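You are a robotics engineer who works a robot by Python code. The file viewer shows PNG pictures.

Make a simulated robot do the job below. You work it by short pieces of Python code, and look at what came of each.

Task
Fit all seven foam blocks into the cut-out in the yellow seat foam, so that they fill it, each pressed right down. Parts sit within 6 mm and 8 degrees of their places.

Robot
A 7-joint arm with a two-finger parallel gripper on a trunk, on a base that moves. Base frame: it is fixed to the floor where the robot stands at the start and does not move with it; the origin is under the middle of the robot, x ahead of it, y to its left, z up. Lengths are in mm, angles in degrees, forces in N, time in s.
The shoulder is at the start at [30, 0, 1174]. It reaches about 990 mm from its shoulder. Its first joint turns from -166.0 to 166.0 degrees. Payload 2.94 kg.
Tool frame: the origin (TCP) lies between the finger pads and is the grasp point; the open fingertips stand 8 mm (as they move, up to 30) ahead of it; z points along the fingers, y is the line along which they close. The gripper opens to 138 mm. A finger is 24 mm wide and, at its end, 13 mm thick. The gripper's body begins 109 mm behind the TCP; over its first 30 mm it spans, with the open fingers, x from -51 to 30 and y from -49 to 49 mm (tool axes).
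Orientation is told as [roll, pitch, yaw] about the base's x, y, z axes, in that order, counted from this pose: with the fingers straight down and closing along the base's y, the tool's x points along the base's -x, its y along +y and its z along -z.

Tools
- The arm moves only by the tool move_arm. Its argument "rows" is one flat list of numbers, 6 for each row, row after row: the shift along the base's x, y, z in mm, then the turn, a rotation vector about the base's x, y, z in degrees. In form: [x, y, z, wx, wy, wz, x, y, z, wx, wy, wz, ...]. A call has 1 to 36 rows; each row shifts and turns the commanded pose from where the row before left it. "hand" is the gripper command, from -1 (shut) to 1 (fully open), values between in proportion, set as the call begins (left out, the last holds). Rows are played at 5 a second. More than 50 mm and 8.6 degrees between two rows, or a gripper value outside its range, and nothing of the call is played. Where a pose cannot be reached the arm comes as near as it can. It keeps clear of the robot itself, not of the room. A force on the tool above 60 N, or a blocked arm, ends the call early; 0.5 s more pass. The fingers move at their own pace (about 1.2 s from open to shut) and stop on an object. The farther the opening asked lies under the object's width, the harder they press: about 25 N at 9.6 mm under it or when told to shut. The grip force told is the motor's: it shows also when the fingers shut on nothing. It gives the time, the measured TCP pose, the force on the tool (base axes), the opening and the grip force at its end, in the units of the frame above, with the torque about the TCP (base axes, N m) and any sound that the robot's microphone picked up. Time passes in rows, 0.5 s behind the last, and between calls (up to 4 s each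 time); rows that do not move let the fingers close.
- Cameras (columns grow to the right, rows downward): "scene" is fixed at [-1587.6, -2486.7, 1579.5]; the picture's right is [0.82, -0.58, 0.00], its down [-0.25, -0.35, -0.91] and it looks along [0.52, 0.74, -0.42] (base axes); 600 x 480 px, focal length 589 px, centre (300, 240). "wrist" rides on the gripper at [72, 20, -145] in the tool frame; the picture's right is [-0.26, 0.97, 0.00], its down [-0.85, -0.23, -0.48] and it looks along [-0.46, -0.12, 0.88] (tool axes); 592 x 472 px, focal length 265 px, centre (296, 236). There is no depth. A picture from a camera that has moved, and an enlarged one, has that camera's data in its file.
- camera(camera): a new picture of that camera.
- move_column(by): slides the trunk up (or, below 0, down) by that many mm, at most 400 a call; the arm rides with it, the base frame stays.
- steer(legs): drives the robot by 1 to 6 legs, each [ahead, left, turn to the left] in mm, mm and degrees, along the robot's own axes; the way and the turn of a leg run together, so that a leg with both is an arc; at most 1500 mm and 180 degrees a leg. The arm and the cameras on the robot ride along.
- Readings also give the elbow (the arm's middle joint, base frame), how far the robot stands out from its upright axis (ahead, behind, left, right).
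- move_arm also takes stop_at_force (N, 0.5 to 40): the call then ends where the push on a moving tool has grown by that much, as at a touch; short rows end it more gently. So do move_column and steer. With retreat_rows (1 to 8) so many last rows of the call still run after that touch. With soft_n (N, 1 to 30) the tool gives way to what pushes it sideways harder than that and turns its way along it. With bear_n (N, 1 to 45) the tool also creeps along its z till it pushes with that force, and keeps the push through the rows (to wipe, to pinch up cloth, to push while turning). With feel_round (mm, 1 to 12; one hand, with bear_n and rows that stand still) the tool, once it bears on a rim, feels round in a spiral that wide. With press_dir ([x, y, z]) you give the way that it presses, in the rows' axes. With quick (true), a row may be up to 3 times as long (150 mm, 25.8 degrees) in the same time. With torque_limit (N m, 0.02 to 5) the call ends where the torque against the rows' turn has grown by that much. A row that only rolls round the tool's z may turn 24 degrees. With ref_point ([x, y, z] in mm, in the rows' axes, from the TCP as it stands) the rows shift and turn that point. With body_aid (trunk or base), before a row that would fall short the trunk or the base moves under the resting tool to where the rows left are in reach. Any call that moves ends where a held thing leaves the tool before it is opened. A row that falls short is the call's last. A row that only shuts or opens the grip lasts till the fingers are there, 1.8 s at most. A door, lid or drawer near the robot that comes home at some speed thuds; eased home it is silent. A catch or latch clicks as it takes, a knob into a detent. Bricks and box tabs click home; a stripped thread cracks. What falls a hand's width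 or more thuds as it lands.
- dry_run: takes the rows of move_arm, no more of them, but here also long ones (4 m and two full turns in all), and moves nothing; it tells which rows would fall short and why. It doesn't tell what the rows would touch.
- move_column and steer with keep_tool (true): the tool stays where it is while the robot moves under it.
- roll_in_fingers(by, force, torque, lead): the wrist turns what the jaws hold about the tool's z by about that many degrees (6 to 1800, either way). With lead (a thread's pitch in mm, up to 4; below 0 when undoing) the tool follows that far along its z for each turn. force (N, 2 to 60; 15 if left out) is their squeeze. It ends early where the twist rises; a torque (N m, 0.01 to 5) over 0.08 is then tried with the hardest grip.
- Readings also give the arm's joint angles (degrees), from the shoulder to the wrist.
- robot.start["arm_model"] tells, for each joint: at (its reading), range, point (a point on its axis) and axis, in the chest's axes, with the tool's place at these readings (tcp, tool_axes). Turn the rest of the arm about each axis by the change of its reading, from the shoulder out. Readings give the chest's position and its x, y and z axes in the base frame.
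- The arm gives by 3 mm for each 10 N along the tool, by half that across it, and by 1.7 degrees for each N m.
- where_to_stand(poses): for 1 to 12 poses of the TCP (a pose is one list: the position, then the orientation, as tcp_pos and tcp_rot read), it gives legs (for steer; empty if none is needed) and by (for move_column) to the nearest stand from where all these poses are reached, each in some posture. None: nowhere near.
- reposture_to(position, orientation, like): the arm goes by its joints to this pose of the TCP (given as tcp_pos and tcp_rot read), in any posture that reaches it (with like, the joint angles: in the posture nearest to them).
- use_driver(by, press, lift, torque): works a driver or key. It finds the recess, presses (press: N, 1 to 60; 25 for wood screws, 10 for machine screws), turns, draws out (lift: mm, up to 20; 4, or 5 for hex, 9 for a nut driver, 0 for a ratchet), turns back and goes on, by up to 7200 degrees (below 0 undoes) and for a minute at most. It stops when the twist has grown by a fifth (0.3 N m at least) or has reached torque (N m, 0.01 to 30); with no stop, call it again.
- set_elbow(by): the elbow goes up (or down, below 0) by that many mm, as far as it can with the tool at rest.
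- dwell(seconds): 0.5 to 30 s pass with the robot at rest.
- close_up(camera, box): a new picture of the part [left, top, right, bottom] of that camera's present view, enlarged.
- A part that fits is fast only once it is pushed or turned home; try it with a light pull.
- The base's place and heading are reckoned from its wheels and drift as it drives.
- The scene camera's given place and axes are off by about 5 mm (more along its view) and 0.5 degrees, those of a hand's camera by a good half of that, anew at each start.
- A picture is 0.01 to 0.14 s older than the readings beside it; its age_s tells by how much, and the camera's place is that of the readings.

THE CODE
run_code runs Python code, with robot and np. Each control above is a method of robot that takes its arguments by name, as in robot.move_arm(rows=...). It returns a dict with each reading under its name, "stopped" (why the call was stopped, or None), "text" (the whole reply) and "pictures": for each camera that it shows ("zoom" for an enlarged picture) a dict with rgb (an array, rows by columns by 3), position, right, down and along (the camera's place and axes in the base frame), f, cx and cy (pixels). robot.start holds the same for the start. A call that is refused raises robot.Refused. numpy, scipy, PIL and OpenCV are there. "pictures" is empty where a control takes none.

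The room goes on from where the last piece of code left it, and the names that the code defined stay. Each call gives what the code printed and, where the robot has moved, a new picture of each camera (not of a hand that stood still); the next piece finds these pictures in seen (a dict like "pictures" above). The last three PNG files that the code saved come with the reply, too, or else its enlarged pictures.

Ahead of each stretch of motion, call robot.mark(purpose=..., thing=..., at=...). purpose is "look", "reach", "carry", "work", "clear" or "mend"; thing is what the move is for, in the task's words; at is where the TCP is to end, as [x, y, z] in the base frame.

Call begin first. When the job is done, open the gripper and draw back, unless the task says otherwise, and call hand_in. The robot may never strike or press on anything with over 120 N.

Request:
begin()

```text
The code runs in /workdir/runs/start0.
t: 0.0
tcp_pos: [290.4, 351.2, 1137.1]
tcp_rot: [0.0, 0.0, 0.0]
ft_force: [0.5, -0.1, -0.2]
wrist_torque: [0.01, 0.01, 0.02]
width: 137.8
grip_force: 0.1
joint angles: [-49.4, 11.1, 4.5, 102.9, -1.0, 66.0, 54.2]
elbow: [96.7, 80.0, 1520.3]
trunk travel left (down, up): [-394.0, 60.0]
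robot x, y, heading: [0.8, 0.8, -0.0]
stands out: [341.0, 283.0, 443.0, 283.0]
chest position: [-0.3, -0.7, 1173.6]
chest axes: [[1.0, 0.0, 0.0], [0.0, 1.0, 0.0], [0.0, 0.0, 1.0]]
at 0 s; pictures: scene, wrist
```

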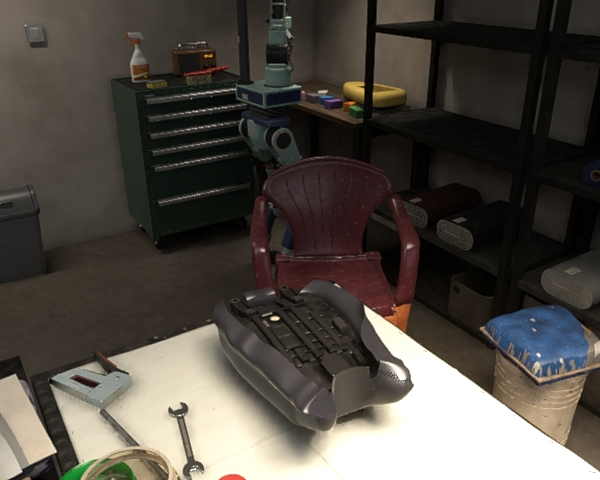

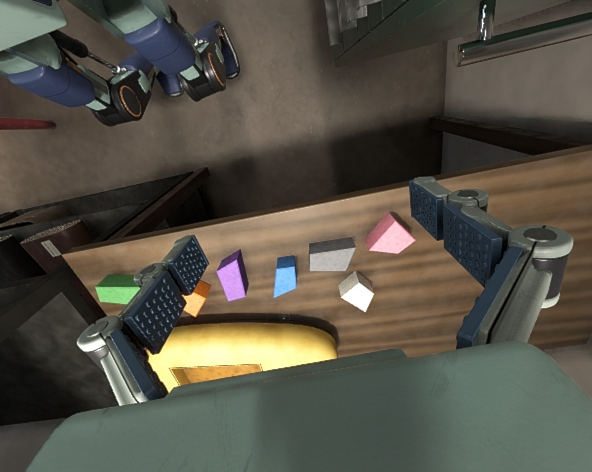

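```python
s=robot.start
print({k:v for k,v in s.items() if k not in('pictures',)})
for k,p in s['pictures'].items():
    print(k,{a:b for a,b in p.items() if a!='rgb'})
z=robot.close_up(camera='scene',box=[290,60,420,150])
z2=robot.close_up(camera='wrist',box=[80,190,290,390])
z3=robot.close_up(camera='wrist',box=[250,190,440,340])
print(z['text']); print({a:b for a,b in z['pictures']['zoom'].items() if a!='rgb'}, z['pictures']['zoom']['rgb'].shape)
```

```text
{'stopped': None, 'text': 't: 0.0\ntcp_pos: [290.4, 351.2, 1137.1]\ntcp_rot: [0.0, 0.0, 0.0]\nft_force: [0.5, -0.1, -0.2]\nwrist_torque: [0.01, 0.01, 0.02]\nwidth: 137.8\ngrip_force: 0.1\njoint angles: [-49.4, 11.1, 4.5, 102.9, -1.0, 66.0, 54.2]\nelbow: [96.7, 80.0, 1520.3]\ntrunk travel left (down, up): [-394.0, 60.0]\nrobot x, y, heading: [0.8, 0.8, -0.0]\nstands out: [341.0, 283.0, 443.0, 283.0]\nchest position: [-0.3, -0.7, 1173.6]\nchest axes: [[1.0, 0.0, 0.0], [0.0, 1.0, 0.0], [0.0, 0.0, 1.0]]', 't': 0.0, 'tcp_pos': [290.4, 351.2, 1137.1], 'tcp_rot': [0.0, 0.0, 0.0], 'ft_force': [0.5, -0.1, -0.2], 'wrist_torque': [0.01, 0.01, 0.02], 'width': 137.8, 'grip_force': 0.1, 'joint angles': [-49.4, 11.1, 4.5, 102.9, -1.0, 66.0, 54.2], 'elbow': [96.7, 80.0, 1520.3], 'trunk travel left (down, up)': [-394.0, 60.0], 'robot x, y, heading': [0.8, 0.8, -0.0], 'stands out': [341.0, 283.0, 443.0, 283.0], 'chest position': [-0.3, -0.7, 1173.6], 'chest axes': [[1.0, 0.0, 0.0], [0.0, 1.0, 0.0], [0.0, 0.0, 1.0]], 'arm_model': {'at': [-49.4, 11.14, 4.54, 102.93, -0.96, 65.96, 54.25], 'range': [[-164.0, 164.0], [-84.0, 118.0], [-147.0, 147.0], [2.0, 147.0], [-164.0, 164.0], [-115.0, 115.0], [-172.0, 172.0]], 'point': [[30.0, 0.0, -140.0], [30.0, 0.0, 0.0], [43.6, 15.9, 106.0], [95.0, 80.0, 346.6], [163.4, 174.0, 332.2], [290.4, 350.4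, 235.3], [290.4, 350.4, 165.3]], 'axis': [[0.0, 0.0, -1.0], [-0.7593, 0.6508, 0.0], [0.1258, 0.1468, 0.9811], [-0.8074, 0.5898, 0.0153], [0.5336, 0.7411, -0.4074], [-0.8115, 0.5843, 0.0], [0.0, 0.0001, -1.0]], 'slides': [False, False, False, False, False, False, False], 'tcp': [290.4, 350.4, -36.7], 'tool_axes': [[-1.0, 0.0, 0.0], [0.0, 1.0, 0.0001], [0.0, 0.0001, -1.0]]}}
scene {'position': array([-1587.6, -2486.7,  1579.5]), 'right': array([ 0.8162, -0.5777,  0.    ]), 'down': array([-0.2455, -0.3469, -0.9052]), 'along': array([ 0.523 ,  0.7388, -0.425 ]), 'f': 589.0, 'cx': 300.0, 'cy': 240.0, 'age_s': 0.087}
wrist {'position': array([ 217. ,  370.3, 1281.9]), 'right': array([0.2608, 0.9654, 0.0011]), 'down': array([ 0.8484, -0.2298,  0.4767]), 'along': array([ 0.4605, -0.1234, -0.8791]), 'f': 264.6, 'cx': 296.0, 'cy': 236.0, 'age_s': 0.033}
4.62 times; it has an f, cx and cy of its own
{'position': array([-1587.6, -2486.7,  1579.5]), 'right': array([ 0.8162, -0.5777,  0.    ]), 'down': array([-0.2455, -0.3469, -0.9052]), 'along': array([ 0.523 ,  0.7388, -0.425 ]), 'f': 2718.6, 'cx': 46.2, 'cy': 863.1, 'age_s': 0.087} (480, 600, 3)
at 0 s; pictures: 002_zoom.png, 003_zoom.png, 004_zoom.png
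```

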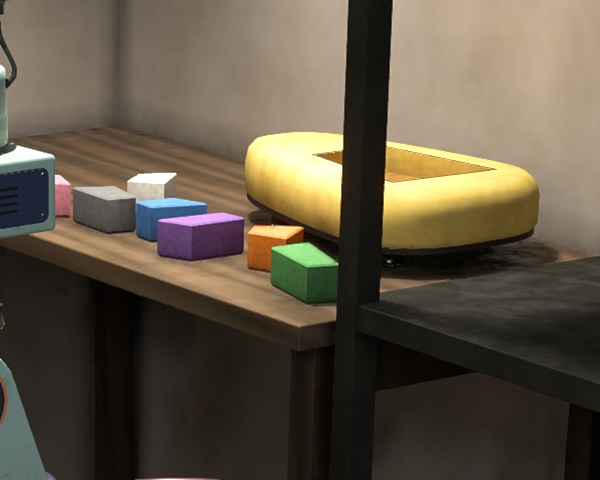

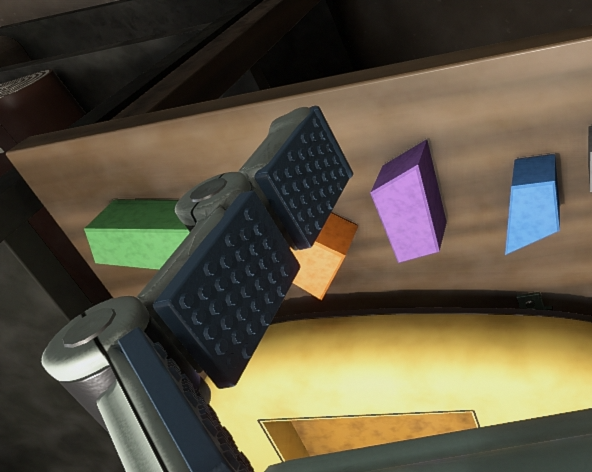

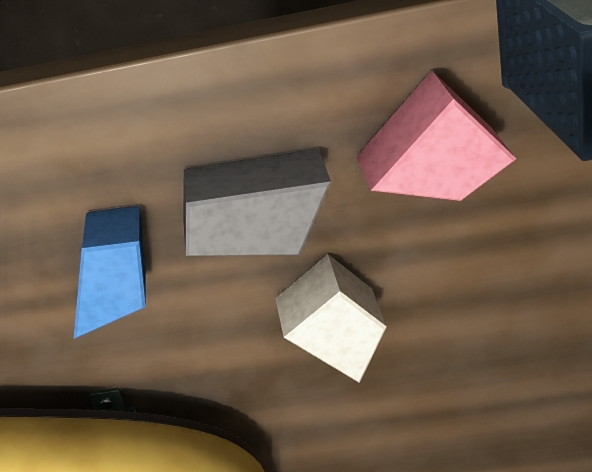

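```python
import cv2, pickle
from PIL import Image
def ray(p,u,v):
    d=np.array(p['along'])+np.array(p['right'])*(u-p['cx'])/p['f']+np.array(p['down'])*(v-p['cy'])/p['f']
    return np.array(p['position'],float), d/np.linalg.norm(d)
def onz(p,u,v,z):
    o,d=ray(p,u,v); return o+d*(z-o[2])/d[2]
def proj(p,X):
    X=np.asarray(X,float)-p['position']
    a=X@p['along']
    return np.stack([p['cx']+p['f']*(X@p['right'])/a,p['cy']+p['f']*(X@p['down'])/a],-1)
def tri(obs):
    A=np.zeros((3,3));b=np.zeros(3)
    for p,u,v in obs:
        o,d=ray(p,u,v);M=np.eye(3)-np.outer(d,d);A+=M;b+=M@o
    X=np.linalg.solve(A,b)
    return X,[np.round(proj(p,X)-[u,v],1) for p,u,v in obs]
def zoom(cam,box): return robot.close_up(camera=cam,box=box)['pictures']['zoom']
S0=z['pictures']['zoom']; W0a=z2['pictures']['zoom']; W0b=z3['pictures']['zoom']; W0=s['pictures']['wrist']
S1=zoom('scene',[295,75,365,131]); S2=zoom('scene',[340,70,410,126])
print(tri([(S0,301,328),(W0a,5,152)]))
```

```text
(array([ 383.59317956, -184.15831549,  819.28149837]), [array([-6.8,  6.1]), array([-4.2, 11.2])])
at 0 s; pictures: 005_zoom.png, 006_zoom.png
```

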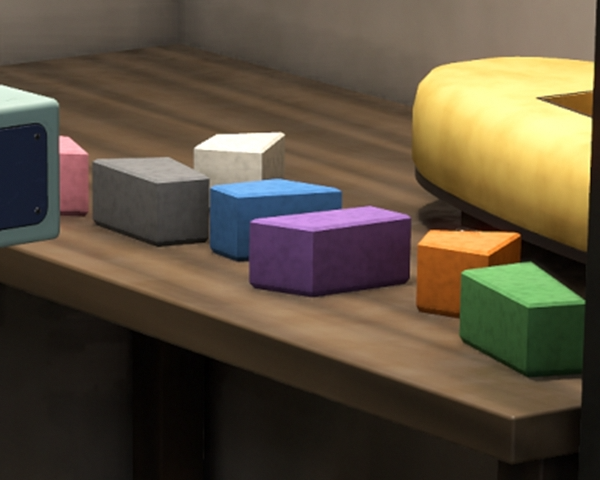

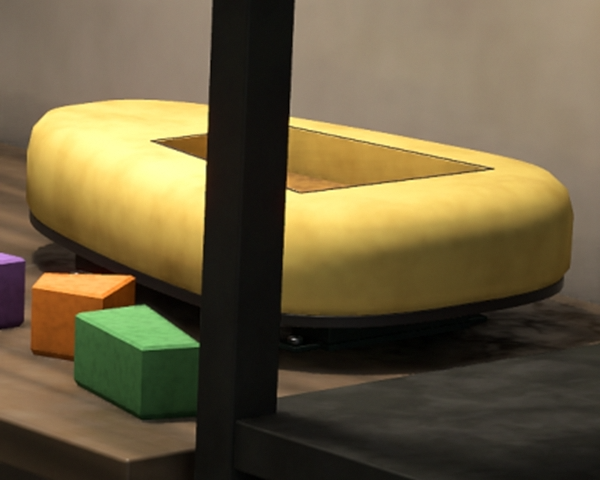

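```python
print('purple top',tri([(S1,314,229),(W0a,372,193)]), tri([(S1,409,212),(W0a,399,262)]))
print('purple bot',tri([(S1,250,287),(W0a,428,140)]))
print('blue top',tri([(S1,341,190),(W0b,74,338)]))
print('grey top',tri([(S1,157,183),(W0b,186,202)]),'bot',tri([(S1,157,244),(W0b,185,168)]))
print('white top',tri([(S1,284,133),(W0b,360,381)]))
print('cut',tri([(S2,300,192),(W0a,259,420)]),tri([(S2,152,141),(W0a,476,410)]))
for uv in [(300,192),(152,141),(494,169)]:
    print(onz(S2,*uv,930))
```

```text
purple top (array([480.2132115 , 138.71675555, 867.60650868]), [array([-11.3,   9.6]), array([-2.8, 11.6])]) (array([555.35839911, 132.44089038, 869.50726107]), [array([-11.2,  11.4]), array([-2.7, 12.1])])
purple bot (array([465.174634  , 185.66944361, 824.53469814]), [array([-9.8,  6.9]), array([-2.1,  9.1])])
blue top (array([572.05020298, 225.47533511, 867.4992922 ]), [array([-10.3,   9.8]), array([-2.7, 14.5])])
grey top (array([487.10113244, 322.31336314, 867.8001869 ]), [array([-11.2,   7.3]), array([-3.2, 14.9])]) bot (array([488.00035293, 323.3039145 , 826.13309979]), [array([-11.5,   6.8]), array([-3.2, 14. ])])
white top (array([660.48283471, 403.428527  , 867.73178412]), [array([-10.2,   9.6]), array([-1.6, 14.7])])
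cut (array([653.64176278, -30.4907046 , 924.7496766 ]), [array([-8.4, 13.2]), array([-3.5, 12. ])]) (array([693.65451458, 164.10331116, 923.57409016]), [array([-8.3, 12.3]), array([-1.8, 12. ])])
[668.73018739 -21.56710271 930.        ]
[704.18622483 167.90596434 930.        ]
[825.39597569 -38.19110051 930.        ]
at 0 s; pictures: none, as the robot has not moved
```

```python
def zc(u,v,w=98,cam='wrist'):
    h=w*472/592
    l=min(max(u-w/2,0),592-w); t=min(max(v-h/2,0),472-h)
    return zoom(cam,[int(l),int(t),int(l+w),int(t+h)])
V0={}
for n,(u,v) in dict(green=(125,290),orange=(195,297),cut=(215,375),purple=(232,275),blue=(286,277),grey=(332,255),white=(357,291),pink=(390,235)).items():
    V0[n]=zc(u,v)
def sheet(ps,name,cols=2):
    ims=[p['rgb'] if isinstance(p,dict) else p for p in ps]
    h=max(i.shape[0] for i in ims);w=max(i.shape[1] for i in ims)
    rows=(len(ims)+cols-1)//cols
    S=np.zeros((rows*h,cols*w,3),np.uint8)
    for k,i in enumerate(ims): S[k//cols*h:k//cols*h+i.shape[0],k%cols*w:k%cols*w+i.shape[1]]=i
    Image.fromarray(S).save(name)
sheet([V0[k] for k in ['purple','blue','grey','white']],'a.png')
sheet([V0[k] for k in ['pink','green','orange','cut']],'b.png')
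```

```text
at 0 s; pictures: a.png, b.png
```

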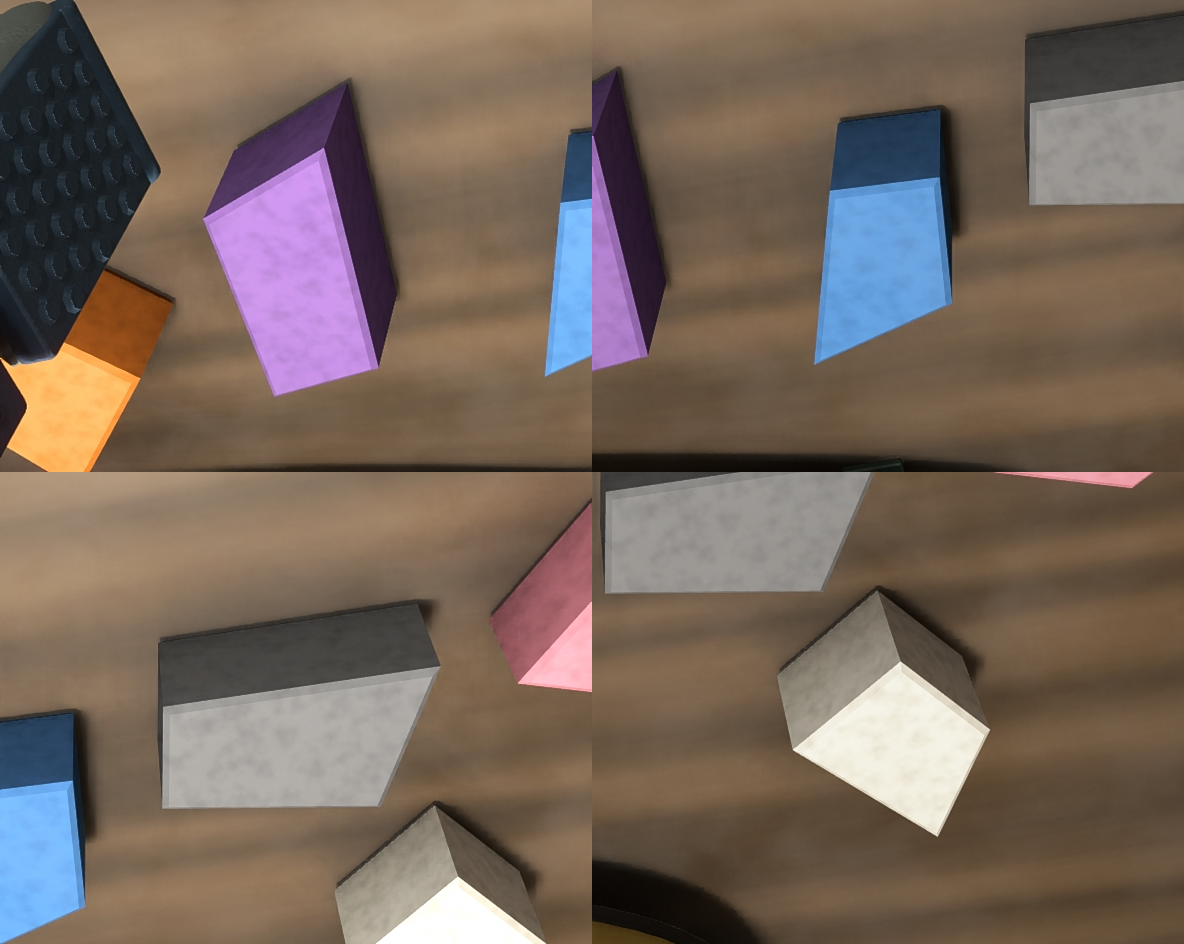

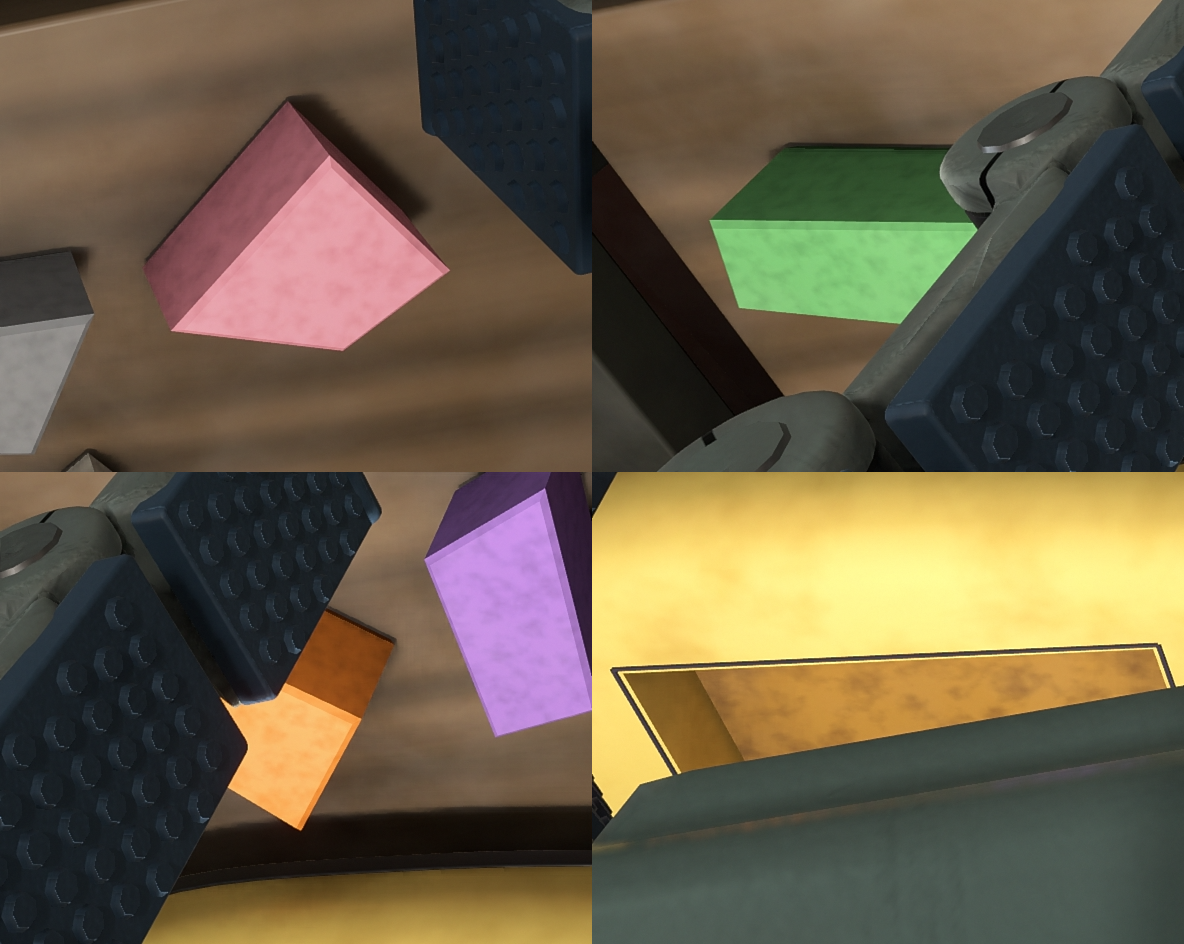

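```python
np.set_printoptions(precision=1,suppress=True,linewidth=150)
px0=dict(purple=[(204,218),(325,148),(379,369),(274,397)],
 blue=[(831-592,191),(940-592,177),(952-592,304),(814-592,365)],
 grey=[(163,707-472),(440,666-472),(380,807-472),(162,808-472)],
 white=[(793-592,750-472),(901-592,661-472),(990-592,730-472),(938-592,836-472)],
 pink=[(171,331),(329,155),(450,270),(344,351)])
def desc(P):
    P=np.array(P)[:,:2];n=len(P)
    E=np.roll(P,-1,0)-P;L=np.linalg.norm(E,axis=1)
    A=[np.degrees(np.arccos(-E[i-1]@E[i]/L[i-1]/L[i])) for i in range(n)]
    ar=0.5*np.sum(P[:,0]*np.roll(P[:,1],-1)-P[:,1]*np.roll(P[:,0],-1))
    return 'L',L,'A',np.array(A),'area',round(ar)
B0={}
for n,pp in px0.items():
    B0[n]=np.array([onz(V0[n],*q,867) for q in pp]); print(n,B0[n][:,:2].tolist().__repr__()[:0],B0[n].mean(0),desc(B0[n]))
print([onz(V0['green'],*q,867) for q in [(710-592,221),(739-592,308),(975-592,224),(897-592,324)]])
print([onz(V0['orange'],*q,867) for q in [(361,719-472),(301,831-472),(228,789-472),(286,684-472)]])
print([onz(V0['cut'],*q,924) for q in [(622-592,674-472),(1154-592,650-472)]])
# shelf
print('post foot',onz(W0,205,170,0), 'shelf corner',[onz(S0,362,305,zz) for zz in (850,900,950,1000)])
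print([onz(W0,205,170,zz) for zz in (0,100,300)])
def campose(tcp,yaw=0):
    c,s_=np.cos(np.radians(yaw)),np.sin(np.radians(yaw));R=np.array([[c,-s_,0],[s_,c,0],[0,0,1]])
    q=dict(W0);q['position']=np.array(tcp)+R@(W0['position']-np.array(s['tcp_pos']))
    for k in('right','down','along'):q[k]=R@W0[k]
    return q
cut0=np.array([[654,-30,924],[694,164,924],[850,132,924],[810,-62,924]])
gr=np.array([[450,-80,867],[500,-80,867],[500,20,867],[450,20,867]]);og=np.array([[520,20,867],[580,20,867],[580,85,867],[520,85,867]])
ims=[]
for tcp,yaw in [((600,40,1100),0),((620,30,1080),15),((650,30,1080),0),((580,20,1120),15)]:
    q=campose(tcp,yaw);im=W0['rgb'].copy()
    for P in list(B0.values())+[cut0,gr,og]:
        cv2.polylines(im,[proj(q,P).astype(np.int32)],True,(255,0,0),2)
    ims.append(im)
sheet(ims,'a.png')
```

```text
purple  [503.3 162.7 867. ] ('L', array([49.7, 90.5, 39.4, 76.8]), 'A', array([112.8,  62.8, 102.9,  81.4]), 'area', -3496)
blue  [525.4 265.7 867. ] ('L', array([35.3, 51.6, 54.1, 73.1]), 'A', array([105.4,  85.5, 115. ,  54.1]), 'area', -2510)
grey  [503.3 360.1 867. ] ('L', array([85.6, 54.6, 70.1, 38.4]), 'A', array([ 99. ,  65.7, 104.7,  90.7]), 'area', -3475)
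white  [604.6 401.1 867. ] ('L', array([50.2, 44.6, 49.8, 67.4]), 'A', array([ 85.6,  89.1, 117.8,  67.4]), 'area', -2670)
pink  [492.  480.7 867. ] ('L', array([70.8, 57.8, 39.2, 55.1]), 'A', array([ 65.2,  81. ,  88.6, 125.2]), 'area', -2903)
[array([ 441.3, -103.7,  867. ]), array([ 477.1, -117.2,  867. ]), array([465.5, -19.2, 867. ]), array([497.8, -68.8, 867. ])]
[array([526.1,  96.5, 867. ]), array([568.8,  53.9, 867. ]), array([543.5,  37.9, 867. ]), array([505.3,  78.5, 867. ])]
[array([643.2, -19.1, 924. ]), array([680.1, 166.6, 924. ])]
post foot [ 421.4 -140.8    0. ] shelf corner [array([ 450.5, -220.8,  850. ]), array([ 310.8, -376.1,  900. ]), array([ 171.1, -531.4,  950. ]), array([  31.4, -686.7, 1000. ])]
[array([ 421.4, -140.8,    0. ]), array([ 405.4, -101. ,  100. ]), array([373.6, -21.2, 300. ])]
at 0 s; pictures: a.png
```

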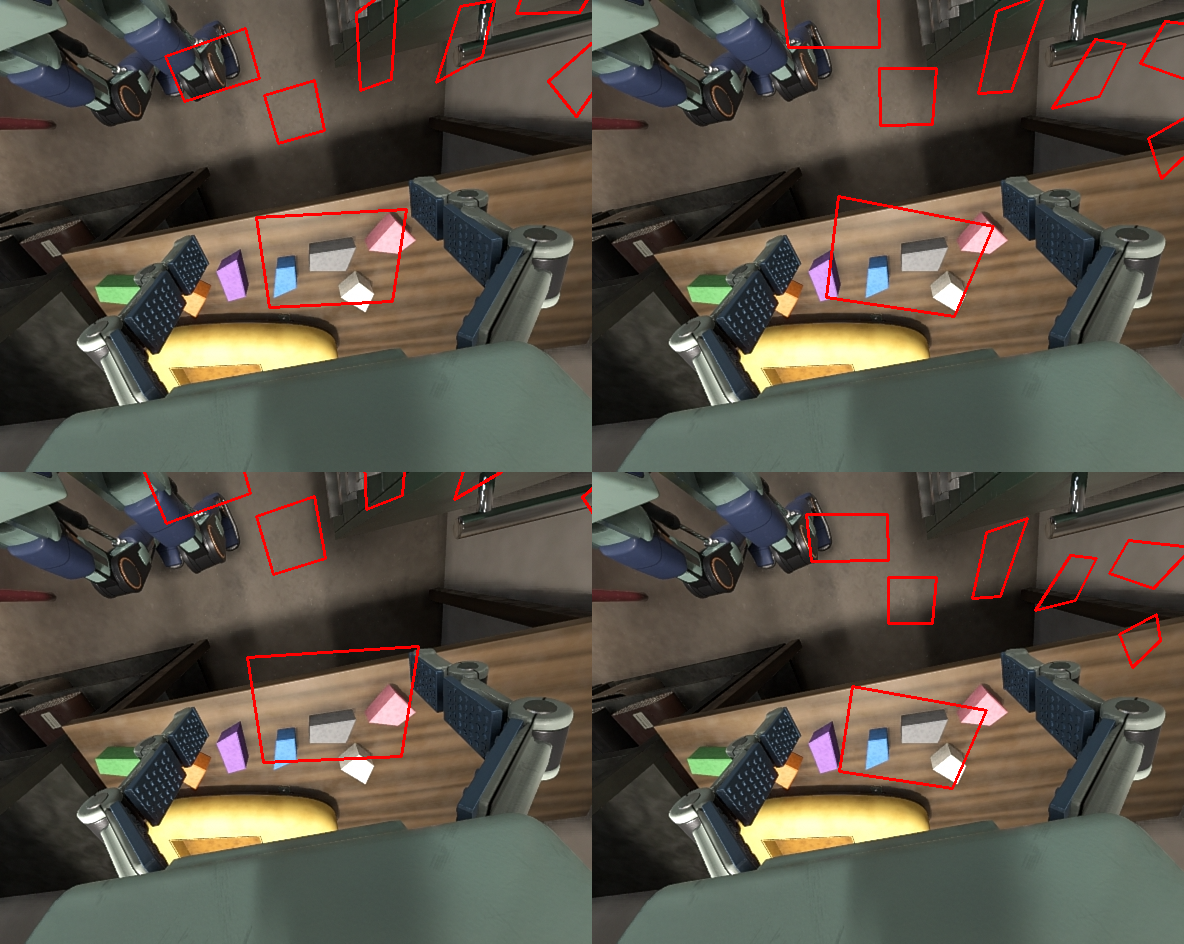

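```python
from scipy.spatial.transform import Rotation as Rot
last=s
def Rof(rot): return Rot.from_euler('xyz',rot,degrees=True)
def path_rows(p0,r0,wps,vmax=45,wmax=8.0,blend=25,ease=True):
    # wps: list of (pos, rot[roll,pitch,yaw] unwrapped); corners are rounded
    K=[np.r_[p0,r0].astype(float)]+[np.r_[p,r].astype(float) for p,r in wps]
    pts=[K[0]]
    for i in range(1,len(K)-1):
        a,b,c=K[i-1],K[i],K[i+1]
        la=np.linalg.norm((b-a)[:3])+1e-9;lc=np.linalg.norm((c-b)[:3])+1e-9
        A=b+(a-b)*min(blend/la,.45);C=b+(c-b)*min(blend/lc,.45)
        for t in np.linspace(0,1,12): pts.append((1-t)**2*A+2*t*(1-t)*b+t*t*C)
    pts.append(K[-1]);pts=np.array(pts)
    d=np.diff(pts,axis=0)
    cost=np.maximum(np.linalg.norm(d[:,:3],axis=1)/vmax,np.linalg.norm(d[:,3:],axis=1)/wmax)+1e-9
    S=np.r_[0,np.cumsum(cost)];T=S[-1]
    n=max(1,int(np.ceil(T)))
    w=np.ones(n)
    if ease:
        n=max(1,int(np.ceil(T-2.1)))
        w=np.r_[.35,.7,np.ones(n),.7,.35] if T>1.5 else np.array([.6,1,.6])
    ss=np.r_[0,np.cumsum(w)]/w.sum()*T
    Q=np.stack([np.interp(ss,S,pts[:,k]) for k in range(6)],1)
    rows=[]
    for a,b in zip(Q[:-1],Q[1:]):
        rows.append(np.r_[b[:3]-a[:3],(Rof(b[3:])*Rof(a[3:]).inv()).as_rotvec(degrees=True)])
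    return np.array(rows)
def show(r):
    print({k:r.get(k) for k in('stopped','t','tcp_pos','tcp_rot','ft_force','wrist_torque','width','grip_force','joint angles','chest position','robot x, y, heading')})
    ex=[k for k in r if k not in s and k!='pictures']
    if ex: print({k:r[k] for k in ex})
def currot(ref=None):
    r=np.array(last['tcp_rot'],float)
    r[2]=YAW+((r[2]-YAW+180)%360-180)
    return r
YAW=0.0
def go(wps,hand=None,dry=False,vmax=45,wmax=8.0,blend=25,ease=True,**kw):
    global last,YAW
    wps=[(np.array(p,float),np.array([0,0,r],float) if np.isscalar(r) else np.array(r,float)) for p,r in wps]
    rows=path_rows(last['tcp_pos'],currot(),wps,vmax,wmax,blend,ease)
    if dry:
        print(len(rows),robot.dry_run(rows=rows.ravel().tolist())['text']);return
    assert len(rows)<=36,len(rows)
    if hand is not None: kw['hand']=float(hand)
    last=robot.move_arm(rows=rows.ravel().tolist(),**kw);YAW=wps[-1][1][2];show(last);return last
go([((570,70,1100),0)],dry=True)
robot.mark(purpose='look',thing='cut-out in the seat foam and the foam blocks',at=[570,70,1100])
r=go([((570,70,1100),0)])
```

```text
11 every row is in reach
{'stopped': None, 't': 2.7, 'tcp_pos': [574.2, 68.7, 1099.2], 'tcp_rot': [0.1, 0.1, 0.0], 'ft_force': [0.6, -0.4, -0.4], 'wrist_torque': [0.03, -0.02, 0.03], 'width': 137.8, 'grip_force': 0.1, 'joint angles': [-13.1, 30.2, -8.6, 81.7, 4.7, 68.5, 3.9], 'chest position': [-0.4, -0.6, 1173.6], 'robot x, y, heading': [0.8, 0.8, -0.0]}
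{"joints allow a turn about the tool's z of": [200.0, -220.0]}
at 3 s; pictures: scene, wrist
```

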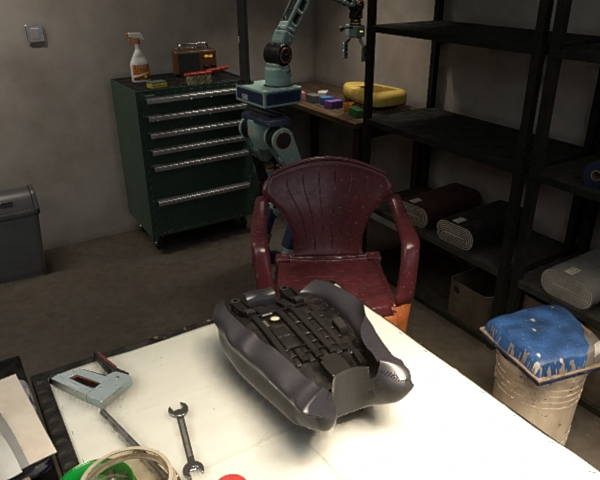

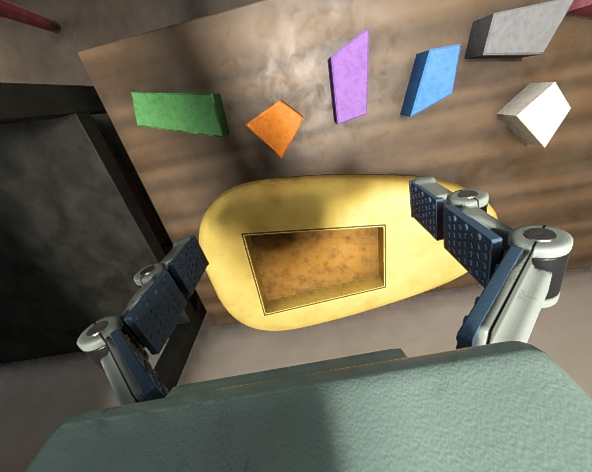

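```python
print(r['text'])
W1=seen['wrist'];print({a:np.round(b,4).tolist() for a,b in W1.items() if a!='rgb'})
c=robot.camera(camera='wrist');print(c['text'],list(c.keys()))
V1={}
for n,(u,v,w) in dict(green=(180,114,115),orange=(275,128,98),purple=(350,77,130),blue=(431,80,105),grey=(520,35,125),white=(535,115,98),cut=(315,270,170),cutL=(270,272,125),cutR=(370,258,98)).items():
    V1[n]=zc(u,v,w)
print({a:np.round(b,4).tolist() for a,b in V1['cut'].items() if a!='rgb'})
sheet([V1[k] for k in ['green','orange','purple','blue']],'a.png')
sheet([V1[k] for k in ['grey','white','cutL','cutR']],'b.png')
sheet([cv2.resize(V1['cut']['rgb'],None,fx=2,fy=2,interpolation=cv2.INTER_CUBIC)],'c.png',1)
```

```text
t: 2.7
tcp_pos: [574.2, 68.7, 1099.2]
tcp_rot: [0.1, 0.1, 0.0]
ft_force: [0.6, -0.4, -0.4]
wrist_torque: [0.03, -0.02, 0.03]
width: 137.8
grip_force: 0.1
joint angles: [-13.1, 30.2, -8.6, 81.7, 4.7, 68.5, 3.9]
elbow: [235.8, 42.7, 1469.1]
joints allow a turn about the tool's z of: [200.0, -220.0]
trunk travel left (down, up): [-394.0, 60.0]
robot x, y, heading: [0.8, 0.8, -0.0]
stands out: [624.0, 283.0, 283.0, 283.0]
chest position: [-0.4, -0.6, 1173.6]
chest axes: [[1.0, 0.0, 0.0001], [0.0, 1.0, -0.0001], [-0.0001, 0.0001, 1.0]]
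{'position': [499.6, 89.1, 1243.4], 'right': [0.2609, 0.9654, -0.0003], 'down': [0.8499, -0.2295, 0.4744], 'along': [0.458, -0.1241, -0.8803], 'f': 264.6, 'cx': 296.0, 'cy': 236.0, 'age_s': 0.044}
taken ['stopped', 'text', 'taken', 'pictures']
{'position': [499.6, 89.1, 1243.4], 'right': [0.2609, 0.9654, -0.0003], 'down': [0.8499, -0.2295, 0.4744], 'along': [0.458, -0.1241, -0.8803], 'f': 921.4, 'cx': 229.8, 'cy': 119.3, 'age_s': 0.044}
at 3 s; pictures: a.png, b.png, c.png
```

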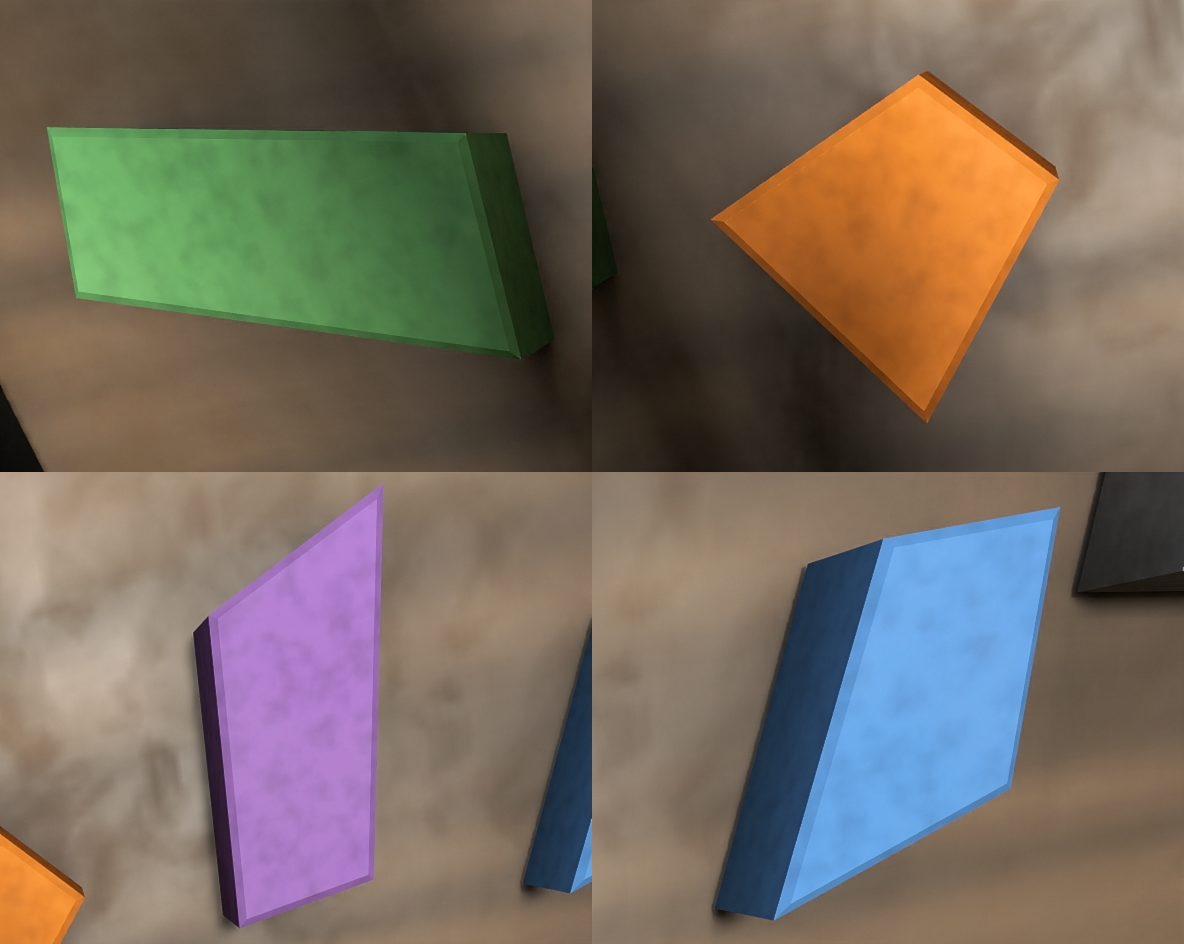

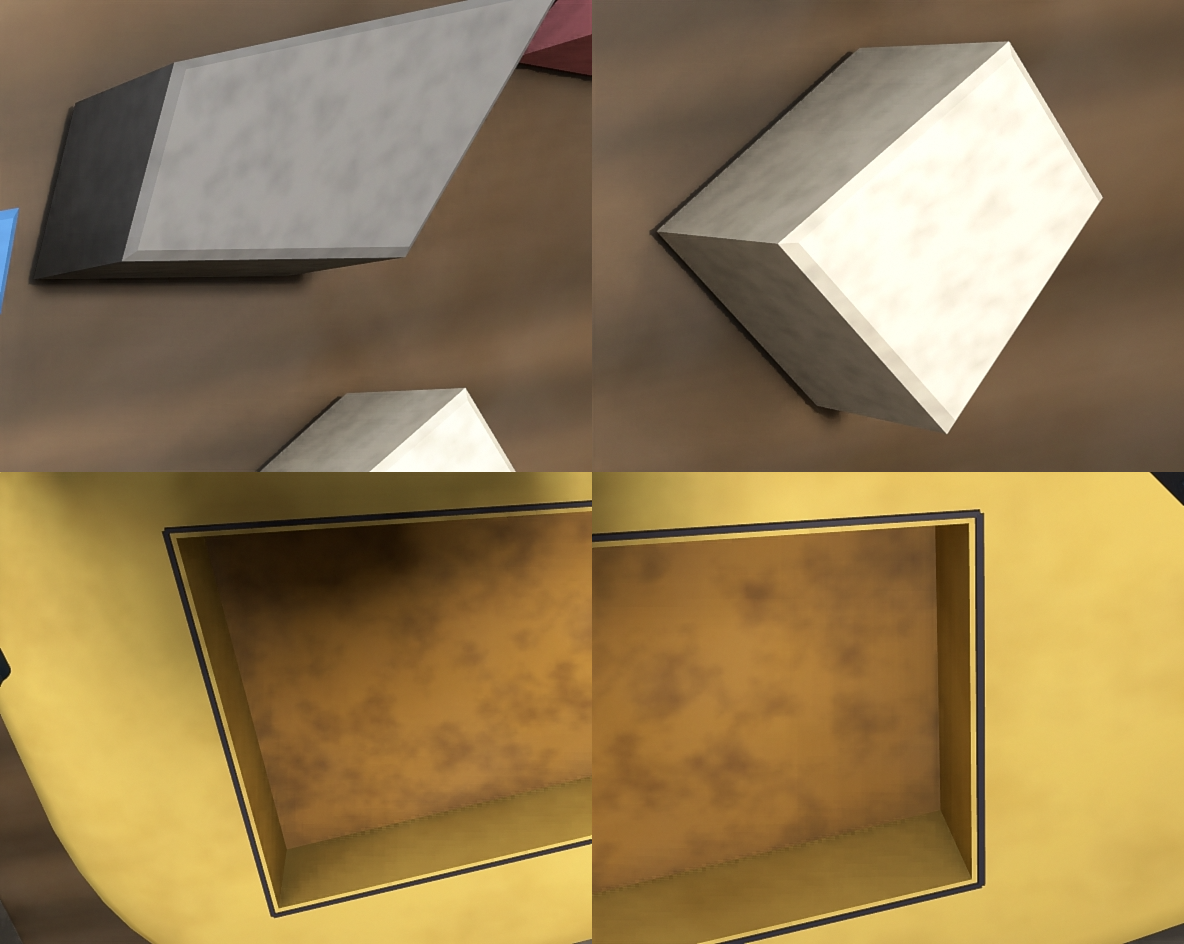

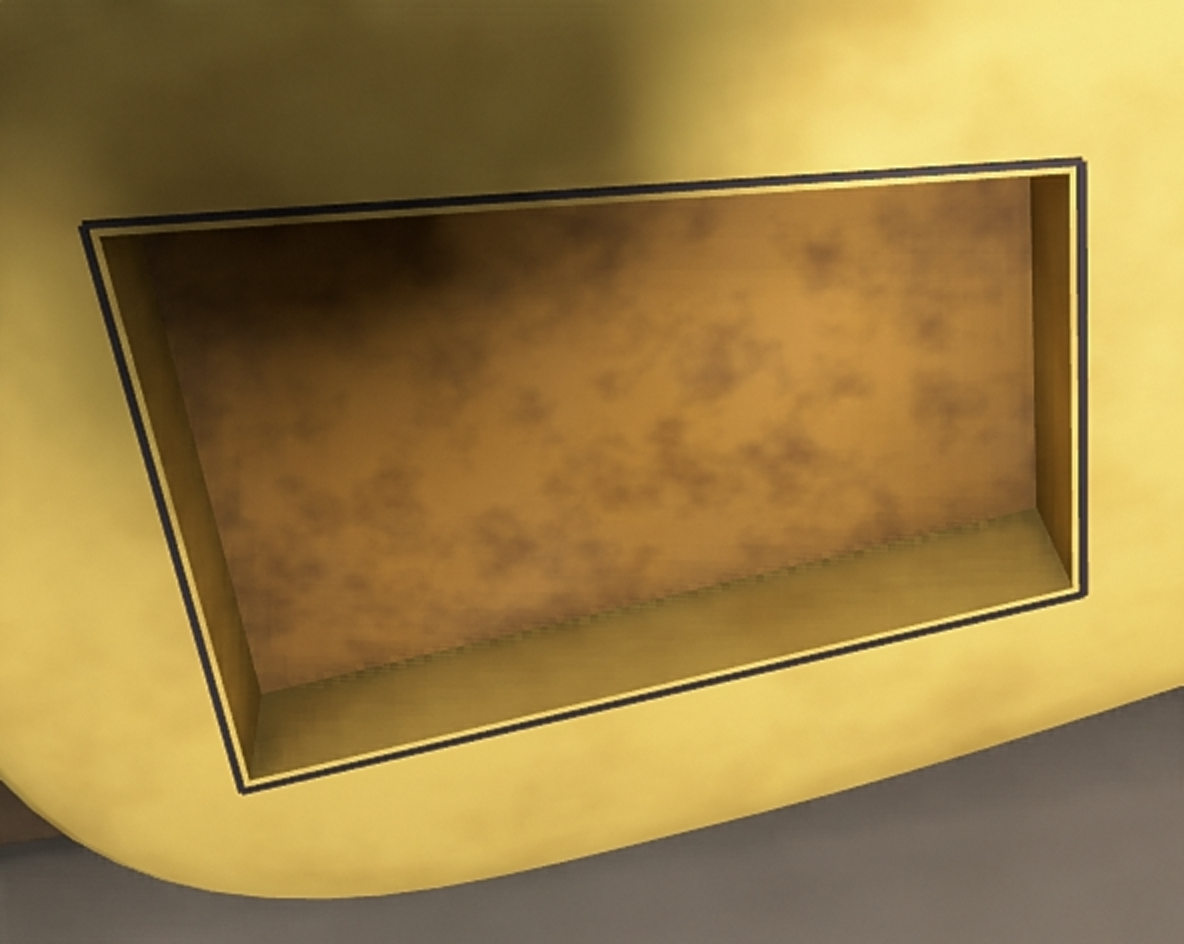

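```python
from scipy.optimize import least_squares
from scipy.ndimage import map_coordinates,gaussian_filter
px1=dict(green=[(47,127),(466,133),(521,360),(76,298)],
 orange=[(711-592,220),(919-592,74),(1059-592,179),(927-592,423)],
 purple=[(209,617-472),(383,484-472),(374,881-472),(240,929-472)],
 blue=[(883-592,539-472),(1060-592,507-472),(1011-592,790-472),(774-592,920-472)],
 grey=[(174,62),(560,-11),(407,257),(122,261)],
 white=[(778-592,244),(1009-592,41),(1103-592,198),(947-592,434)])
def edgepts(p,a,b,rng=4,t0=.12,t1=.88,n=24,mn=6):
    im=p.setdefault('_f',None)
    if im is None: im=p['_f']=gaussian_filter(p['rgb'].astype(float),(.8,.8,0))
    a=np.array(a,float);b=np.array(b,float);e=(b-a)/np.linalg.norm(b-a);nn=np.array([-e[1],e[0]])
    ks=np.arange(-rng-1,rng+1.01,.25);out=[]
    for t in np.linspace(t0,t1,n):
        c=a+(b-a)*t
        if not(rng+3<c[0]<im.shape[1]-rng-3 and rng+3<c[1]<im.shape[0]-rng-3): continue
        Q=c+ks[:,None,None]*nn+np.arange(-2,3)[None,:,None]*e
        pr=np.stack([map_coordinates(im[...,ch],[Q[...,1]-.5,Q[...,0]-.5],order=1,mode='nearest').mean(1) for ch in range(3)],1)
        g=np.linalg.norm(pr[8:]-pr[:-8],axis=1);k=g.argmax()
        if g[k]<mn or k in(0,len(g)-1): continue
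        lo=max(0,k-4);hi=min(len(g),k+5);w=np.clip(g[lo:hi]-.7*g[k],0,None)
        out.append(c+nn*(ks[4:-4][lo:hi]@w/w.sum()))
    out=np.array(out)
    if len(out)<6: return None
    best=None
    for i in range(len(out)):
        for j in range(i+3,len(out)):
            d=out[j]-out[i];d/=np.linalg.norm(d);m=np.abs((out-out[i])@[-d[1],d[0]])<.6
            if best is None or m.sum()>best.sum():best=m
    o=out[best]
    if len(o)<6: return None
    m=o.mean(0);d=np.linalg.svd(o-m)[2][0];tt=(o-m)@d
    return np.array([m+d*tt.min(),m+d*tt.max()])
OBS=[]  # (view id, pic, object, edge idx, 2 pts)
def addpoly(vid,p,n,pp,edges=range(4),**kw):
    for i in edges:
        q=edgepts(p,pp[i],pp[(i+1)%4],**kw)
        if q is None: print('miss',vid,n,i);continue
        OBS.append((vid,p,n,i,q))
for n,pp in px0.items(): addpoly(0,V0[n],n,pp,rng=3)
for n,pp in px1.items(): addpoly(1,V1[n],n,pp,rng=3)
addpoly(0,V0['green'],'green',[(710-592,221),(975-592,224),(897-592,324),(739-592,308)],[0,2,3],rng=3)
addpoly(0,V0['orange'],'orange',[(228,789-472),(286,684-472),(361,719-472),(301,831-472)],[1,2,3],rng=3)
cpx=np.array([(101,237),(1070,174),(1072,587),(250,781)])/2
B={n:np.array([onz(V1[n],*q,867)[:2] for q in pp]) for n,pp in px1.items()}
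B['pink']=B0['pink'][:,:2]
B['cut']=np.array([onz(V1['cut'],*q,924)[:2] for q in cpx])
c3=np.c_[B['cut'],[924]*4]
addpoly(1,V1['cutL'],'cut',proj(V1['cutL'],c3),[0,2,3],rng=2,n=40)
addpoly(1,V1['cutR'],'cut',proj(V1['cutR'],c3),[0,1,2],rng=2,n=40)
addpoly(0,V0['cut'],'cut',[(622-592,674-472),(1154-592,650-472),(1168-592,690-472),(683-592,773-472)],[0,1,3],rng=2)
for n in B: print(n,B[n].mean(0),desc(B[n]), (B[n]-B0[n][:,:2]).mean(0) if n in B0 else '')
names=list(B)
def corr(p,cal):
    q={k:p[k] for k in p};M=np.stack([p['right'],p['down'],p['along']],1)
    q['position']=p['position']+M@cal[3:6]
    M2=M@Rot.from_rotvec(cal[:3],degrees=True).as_matrix()
    q['right'],q['down'],q['along']=M2.T;q['f']=p['f']*(1+cal[6]/100);return q
def unpack(x): return x[:7],x[7],x[8],{n:x[9+8*i:17+8*i].reshape(4,2) for i,n in enumerate(names)}
def res(x,det=False):
    cal,zb,zf,P=unpack(x);out=[];dv=x[9+8*len(names):].reshape(-1,3)
    for vid,p,n,i,q in OBS:
        c=corr(p,cal);c['position']=c['position']+dv[vid];zz=zf if n=='cut' else zb
        a,b=P[n][i],P[n][(i+1)%4];e=(b-a)/np.linalg.norm(b-a)
        for u in q: out.append((onz(c,*u,zz)[:2]-a)@[-e[1],e[0]]/.15)
    if det: return np.array(out).reshape(-1,2)*.15
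    C=P['cut'];E=np.roll(C,-1,0)-C;E/=np.linalg.norm(E,axis=1)[:,None]
    return np.r_[out,cal[:3]/.3,cal[3:6]/3,cal[6]/.2,[E[i]@E[i+1]/.0005 for i in range(3)],dv.ravel()/.3]
def solve():
    global CAL,ZB,ZF,B,sol
    nv=max(o[0] for o in OBS)+1
    x0=np.r_[CAL,ZB,ZF,np.concatenate([B[n].ravel() for n in names]),np.zeros(3*nv)]
    sol=least_squares(res,x0,loss='soft_l1',f_scale=2);CAL,ZB,ZF,B=unpack(sol.x)
    sd=np.sqrt(np.diag(np.linalg.inv(sol.jac.T@sol.jac)))
    print('cal',np.round(CAL,2).tolist(),'sd',np.round(sd[:11],2).tolist(),'ZB',ZB,'ZF',ZF,'rms',res(sol.x,True).std(),'dv',sol.x[9+8*len(names):])
CAL=np.zeros(7);ZB=867.;ZF=924.
solve()
for n in B: print(n,B[n].mean(0),desc(B[n]))
for o,e in zip(OBS,res(sol.x,True)):
    if abs(e).max()>.3: print(o[0],o[2],o[3],e)
print(B['cut'])
```

```text
Traceback (most recent call last):
  File "code8", line 50, in <module>
    addpoly(1,V1['cutL'],'cut',proj(V1['cutL'],c3),[0,2,3],rng=2,n=40)
    ~~~~~~~^^^^^^^^^^^^^^^^^^^^^^^^^^^^^^^^^^^^^^^^^^^^^^^^^^^^^^^^^^^
TypeError: addpoly() got multiple values for argument 'n'
at 3 s; pictures: none, as the robot has not moved
```

```python
def addpoly(vid,p,nm,pp,edges=range(4),**kw):
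    for i in edges:
        q=edgepts(p,pp[i],pp[(i+1)%4],**kw)
        if q is None: print('miss',vid,nm,i);continue
        OBS.append((vid,p,nm,i,q))
addpoly(1,V1['cutL'],'cut',proj(V1['cutL'],c3),[0,2,3],rng=2,n=40)
addpoly(1,V1['cutR'],'cut',proj(V1['cutR'],c3),[0,1,2],rng=2,n=40)
addpoly(0,V0['cut'],'cut',[(622-592,674-472),(1154-592,650-472),(1168-592,690-472),(683-592,773-472)],[0,1,3],rng=2)
for n in B: print(n,B[n].mean(0),desc(B[n]), (B[n]-B0[n][:,:2]).mean(0) if n in B0 else '')
names=list(B)
def corr(p,cal):
    q={k:p[k] for k in p};M=np.stack([p['right'],p['down'],p['along']],1)
    q['position']=p['position']+M@cal[3:6]
    M2=M@Rot.from_rotvec(cal[:3],degrees=True).as_matrix()
    q['right'],q['down'],q['along']=M2.T;q['f']=p['f']*(1+cal[6]/100);return q
def unpack(x): return x[:7],x[7],x[8],{n:x[9+8*i:17+8*i].reshape(4,2) for i,n in enumerate(names)}
def res(x,det=False):
    cal,zb,zf,P=unpack(x);out=[];dv=x[9+8*len(names):].reshape(-1,3)
    for vid,p,n,i,q in OBS:
        c=corr(p,cal);c['position']=c['position']+dv[vid];zz=zf if n=='cut' else zb
        a,b=P[n][i],P[n][(i+1)%4];e=(b-a)/np.linalg.norm(b-a)
        for u in q: out.append((onz(c,*u,zz)[:2]-a)@[-e[1],e[0]]/.15)
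    if det: return np.array(out).reshape(-1,2)*.15
    C=P['cut'];E=np.roll(C,-1,0)-C;E/=np.linalg.norm(E,axis=1)[:,None]
    return np.r_[out,cal[:3]/.3,cal[3:6]/3,cal[6]/.2,[E[i]@E[i+1]/.0005 for i in range(3)],dv.ravel()/.3]
def solve():
    global CAL,ZB,ZF,B,sol
    nv=max(o[0] for o in OBS)+1
    x0=np.r_[CAL,ZB,ZF,np.concatenate([B[n].ravel() for n in names]),np.zeros(3*nv)]
    sol=least_squares(res,x0,loss='soft_l1',f_scale=2,max_nfev=40);CAL,ZB,ZF,B=unpack(sol.x)
    sd=np.sqrt(np.diag(np.linalg.inv(sol.jac.T@sol.jac)))
    print('cal',np.round(CAL,2).tolist(),'sd',np.round(sd[:11],2).tolist(),'ZB',ZB,'ZF',ZF,'rms',res(sol.x,True).std(),'dv',sol.x[9+8*len(names):])
CAL=np.zeros(7);ZB=867.;ZF=924.
solve()
for n in B: print(n,B[n].mean(0),desc(B[n]))
for o,e in zip(OBS,res(sol.x,True)):
    if abs(e).max()>.3: print(o[0],o[2],o[3],e)
print(B['cut'])
```

```text
green [480.6 -66.2] ('L', array([101.6,  52.7, 113.1,  38.7]), 'A', array([95.1, 97.9, 75.2, 91.8]), 'area', -4840) 
orange [530.1  55.6] ('L', array([54.8, 36.2, 60.3, 64. ]), 'A', array([ 74.9, 114.2,  94.2,  76.6]), 'area', -2782) 
purple [506.8 157.3] ('L', array([49.9, 90.5, 39.3, 76.4]), 'A', array([113.2,  62.3, 102.9,  81.5]), 'area', -3482) [ 3.5 -5.4]
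blue [528.3 260.6] ('L', array([35.6, 51.5, 54.2, 72.8]), 'A', array([104.9,  86. , 114.4,  54.6]), 'area', -2521) [ 2.9 -5.1]
grey [506.6 355.1] ('L', array([85. , 52.5, 70.7, 38.8]), 'A', array([ 97.7,  67.3, 104.5,  90.5]), 'area', -3431) [ 3.3 -5. ]
white [607.2 396.1] ('L', array([50.1, 44.5, 50.1, 67.4]), 'A', array([ 85.7,  89.6, 117.3,  67.4]), 'area', -2674) [ 2.7 -5. ]
pink [492.  480.7] ('L', array([70.8, 57.8, 39.2, 55.1]), 'A', array([ 65.2,  81. ,  88.6, 125.2]), 'area', -2903) [0. 0.]
cut [726.6  61.9] ('L', array([189. , 102.2, 192.1, 146.2]), 'A', array([85.7, 95. , 98.2, 81.1]), 'area', -23494) 
cal [-0.01, -0.23, 0.04, -0.16, 0.68, -2.43, 0.03] sd [0.07, 0.04, 0.07, 3.0, 3.03, 3.36, 0.2, 3.36, 3.37, 3.21, 3.1] ZB 864.205985420378 ZF 922.848220527711 rms 1.639933171447216 dv [ 0.1 -0.3  0.  -0.1  0.6 -0. ]
green [479. -69.] ('L', array([103.2,  53.4, 114.8,  39.3]), 'A', array([94.9, 98. , 75.1, 91.9]), 'area', -4986)
orange [529.7  54.3] ('L', array([55.4, 37. , 61.4, 65.3]), 'A', array([ 75.1, 114.4,  94.1,  76.3]), 'area', -2881)
purple [505.8 157.5] ('L', array([50.8, 91.4, 39.9, 77.5]), 'A', array([112.8,  62.6, 103.3,  81.3]), 'area', -3590)
blue [528.2 262. ] ('L', array([36.1, 51.8, 55. , 74. ]), 'A', array([104.9,  85.9, 115.2,  54.1]), 'area', -2580)
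grey [506.  357.4] ('L', array([86. , 54.8, 70.3, 39.2]), 'A', array([ 98.9,  65.6, 105.2,  90.3]), 'area', -3525)
white [608.3 398.7] ('L', array([50.7, 44.8, 50.9, 68.3]), 'A', array([ 85.7,  89.6, 117.6,  67.1]), 'area', -2736)
pink [494.6 479.5] ('L', array([71.7, 58.1, 40. , 55.1]), 'A', array([ 64.9,  81. ,  88.2, 125.8]), 'area', -2952)
cut [726.9  60.6] ('L', array([191.1, 118.9, 190.8, 125.6]), 'A', array([88. , 91.9, 90.1, 90. ]), 'area', -23331)
1 cut 0 [ 3.4 -0.1]
1 cut 2 [ 1.  14.2]
1 cut 3 [0.2 0.4]
1 cut 0 [ 0.1 -2.2]
1 cut 1 [-0.3  0.8]
1 cut 2 [-8.7 -1.9]
0 cut 0 [ 3.9 -2. ]
[[651.7 -26.5]
 [680.8 162.3]
 [798.9 148.1]
 [776.4 -41.3]]
at 3 s; pictures: none, as the robot has not moved
```

```python
def res(x,det=False):
    cal,zb,zf,P=unpack(x);out=[];dv=x[9+8*len(names):].reshape(-1,3)
    Rc=Rot.from_rotvec(cal[:3],degrees=True).as_matrix()
    for vid,p,n,i,q in OBS:
        M=np.stack([p['right'],p['down'],p['along']],1);o=p['position']+M@cal[3:6]+dv[vid]
        D=np.c_[(q-[p['cx'],p['cy']])/(p['f']*(1+cal[6]/100)),[1,1]]@(M@Rc).T
        zz=zf if n=='cut' else zb
        X=o[:2]+D[:,:2]*((zz-o[2])/D[:,2:])
        a,b=P[n][i],P[n][(i+1)%4];e=(b-a)/np.hypot(*(b-a))
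        out.append((X-a)@[-e[1],e[0]])
    out=np.array(out)
    if det: return out
    return np.r_[out.ravel()/.15,cal[:3]/.3,cal[3:6]/3,cal[6]/.2,dv.ravel()/.3]
solve()
for n in B: print(n,B[n].mean(0),desc(B[n]))
for o,e in zip(OBS,res(sol.x,True)):
    if abs(e).max()>.3: print(o[0],o[2],o[3],e)
print(B['cut'], sum(desc(B[n])[-1] for n in B if n!='cut'))
```

```text
cal [-0.03, -0.24, 0.09, -0.0, 0.0, -0.01, -0.0] sd [0.07, 0.03, 0.06, 3.0, 3.0, 3.0, 0.2, 3.07, 3.07, 3.1, 3.05] ZB 861.1170944015022 ZF 919.508625249702 rms 0.09259584198452162 dv [-0. -0. -0.  0.  0.  0.]
green [479.6 -69.8] ('L', array([103.3,  53.6, 115. ,  39.4]), 'A', array([94.9, 98. , 75.1, 91.9]), 'area', -5004)
orange [530.5  53.7] ('L', array([55.6, 37.1, 61.6, 65.4]), 'A', array([ 75.1, 114.5,  94.1,  76.3]), 'area', -2893)
purple [506.7 157.1] ('L', array([50.9, 91.6, 40. , 77.6]), 'A', array([112.8,  62.6, 103.3,  81.3]), 'area', -3604)
blue [529.2 261.7] ('L', array([36.2, 52. , 55.1, 74.1]), 'A', array([104.9,  85.9, 115.2,  54.1]), 'area', -2591)
grey [507.1 357.4] ('L', array([86.2, 54.9, 70.5, 39.3]), 'A', array([ 98.9,  65.6, 105.2,  90.3]), 'area', -3540)
white [609.7 398.7] ('L', array([50.8, 44.9, 51. , 68.4]), 'A', array([ 85.7,  89.6, 117.6,  67.1]), 'area', -2748)
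pink [495.8 479.7] ('L', array([71.8, 58.3, 40.1, 55.3]), 'A', array([ 65. ,  81. ,  88.2, 125.8]), 'area', -2964)
cut [729.6  59.7] ('L', array([191.9, 104.1, 195.1, 148.5]), 'A', array([85.7, 95.1, 98.1, 81.1]), 'area', -24264)
[[648.4 -27.4]
 [685.3 160.9]
 [788.8 150. ]
 [795.9 -44.9]] -23344
at 3 s; pictures: none, as the robot has not moved
```

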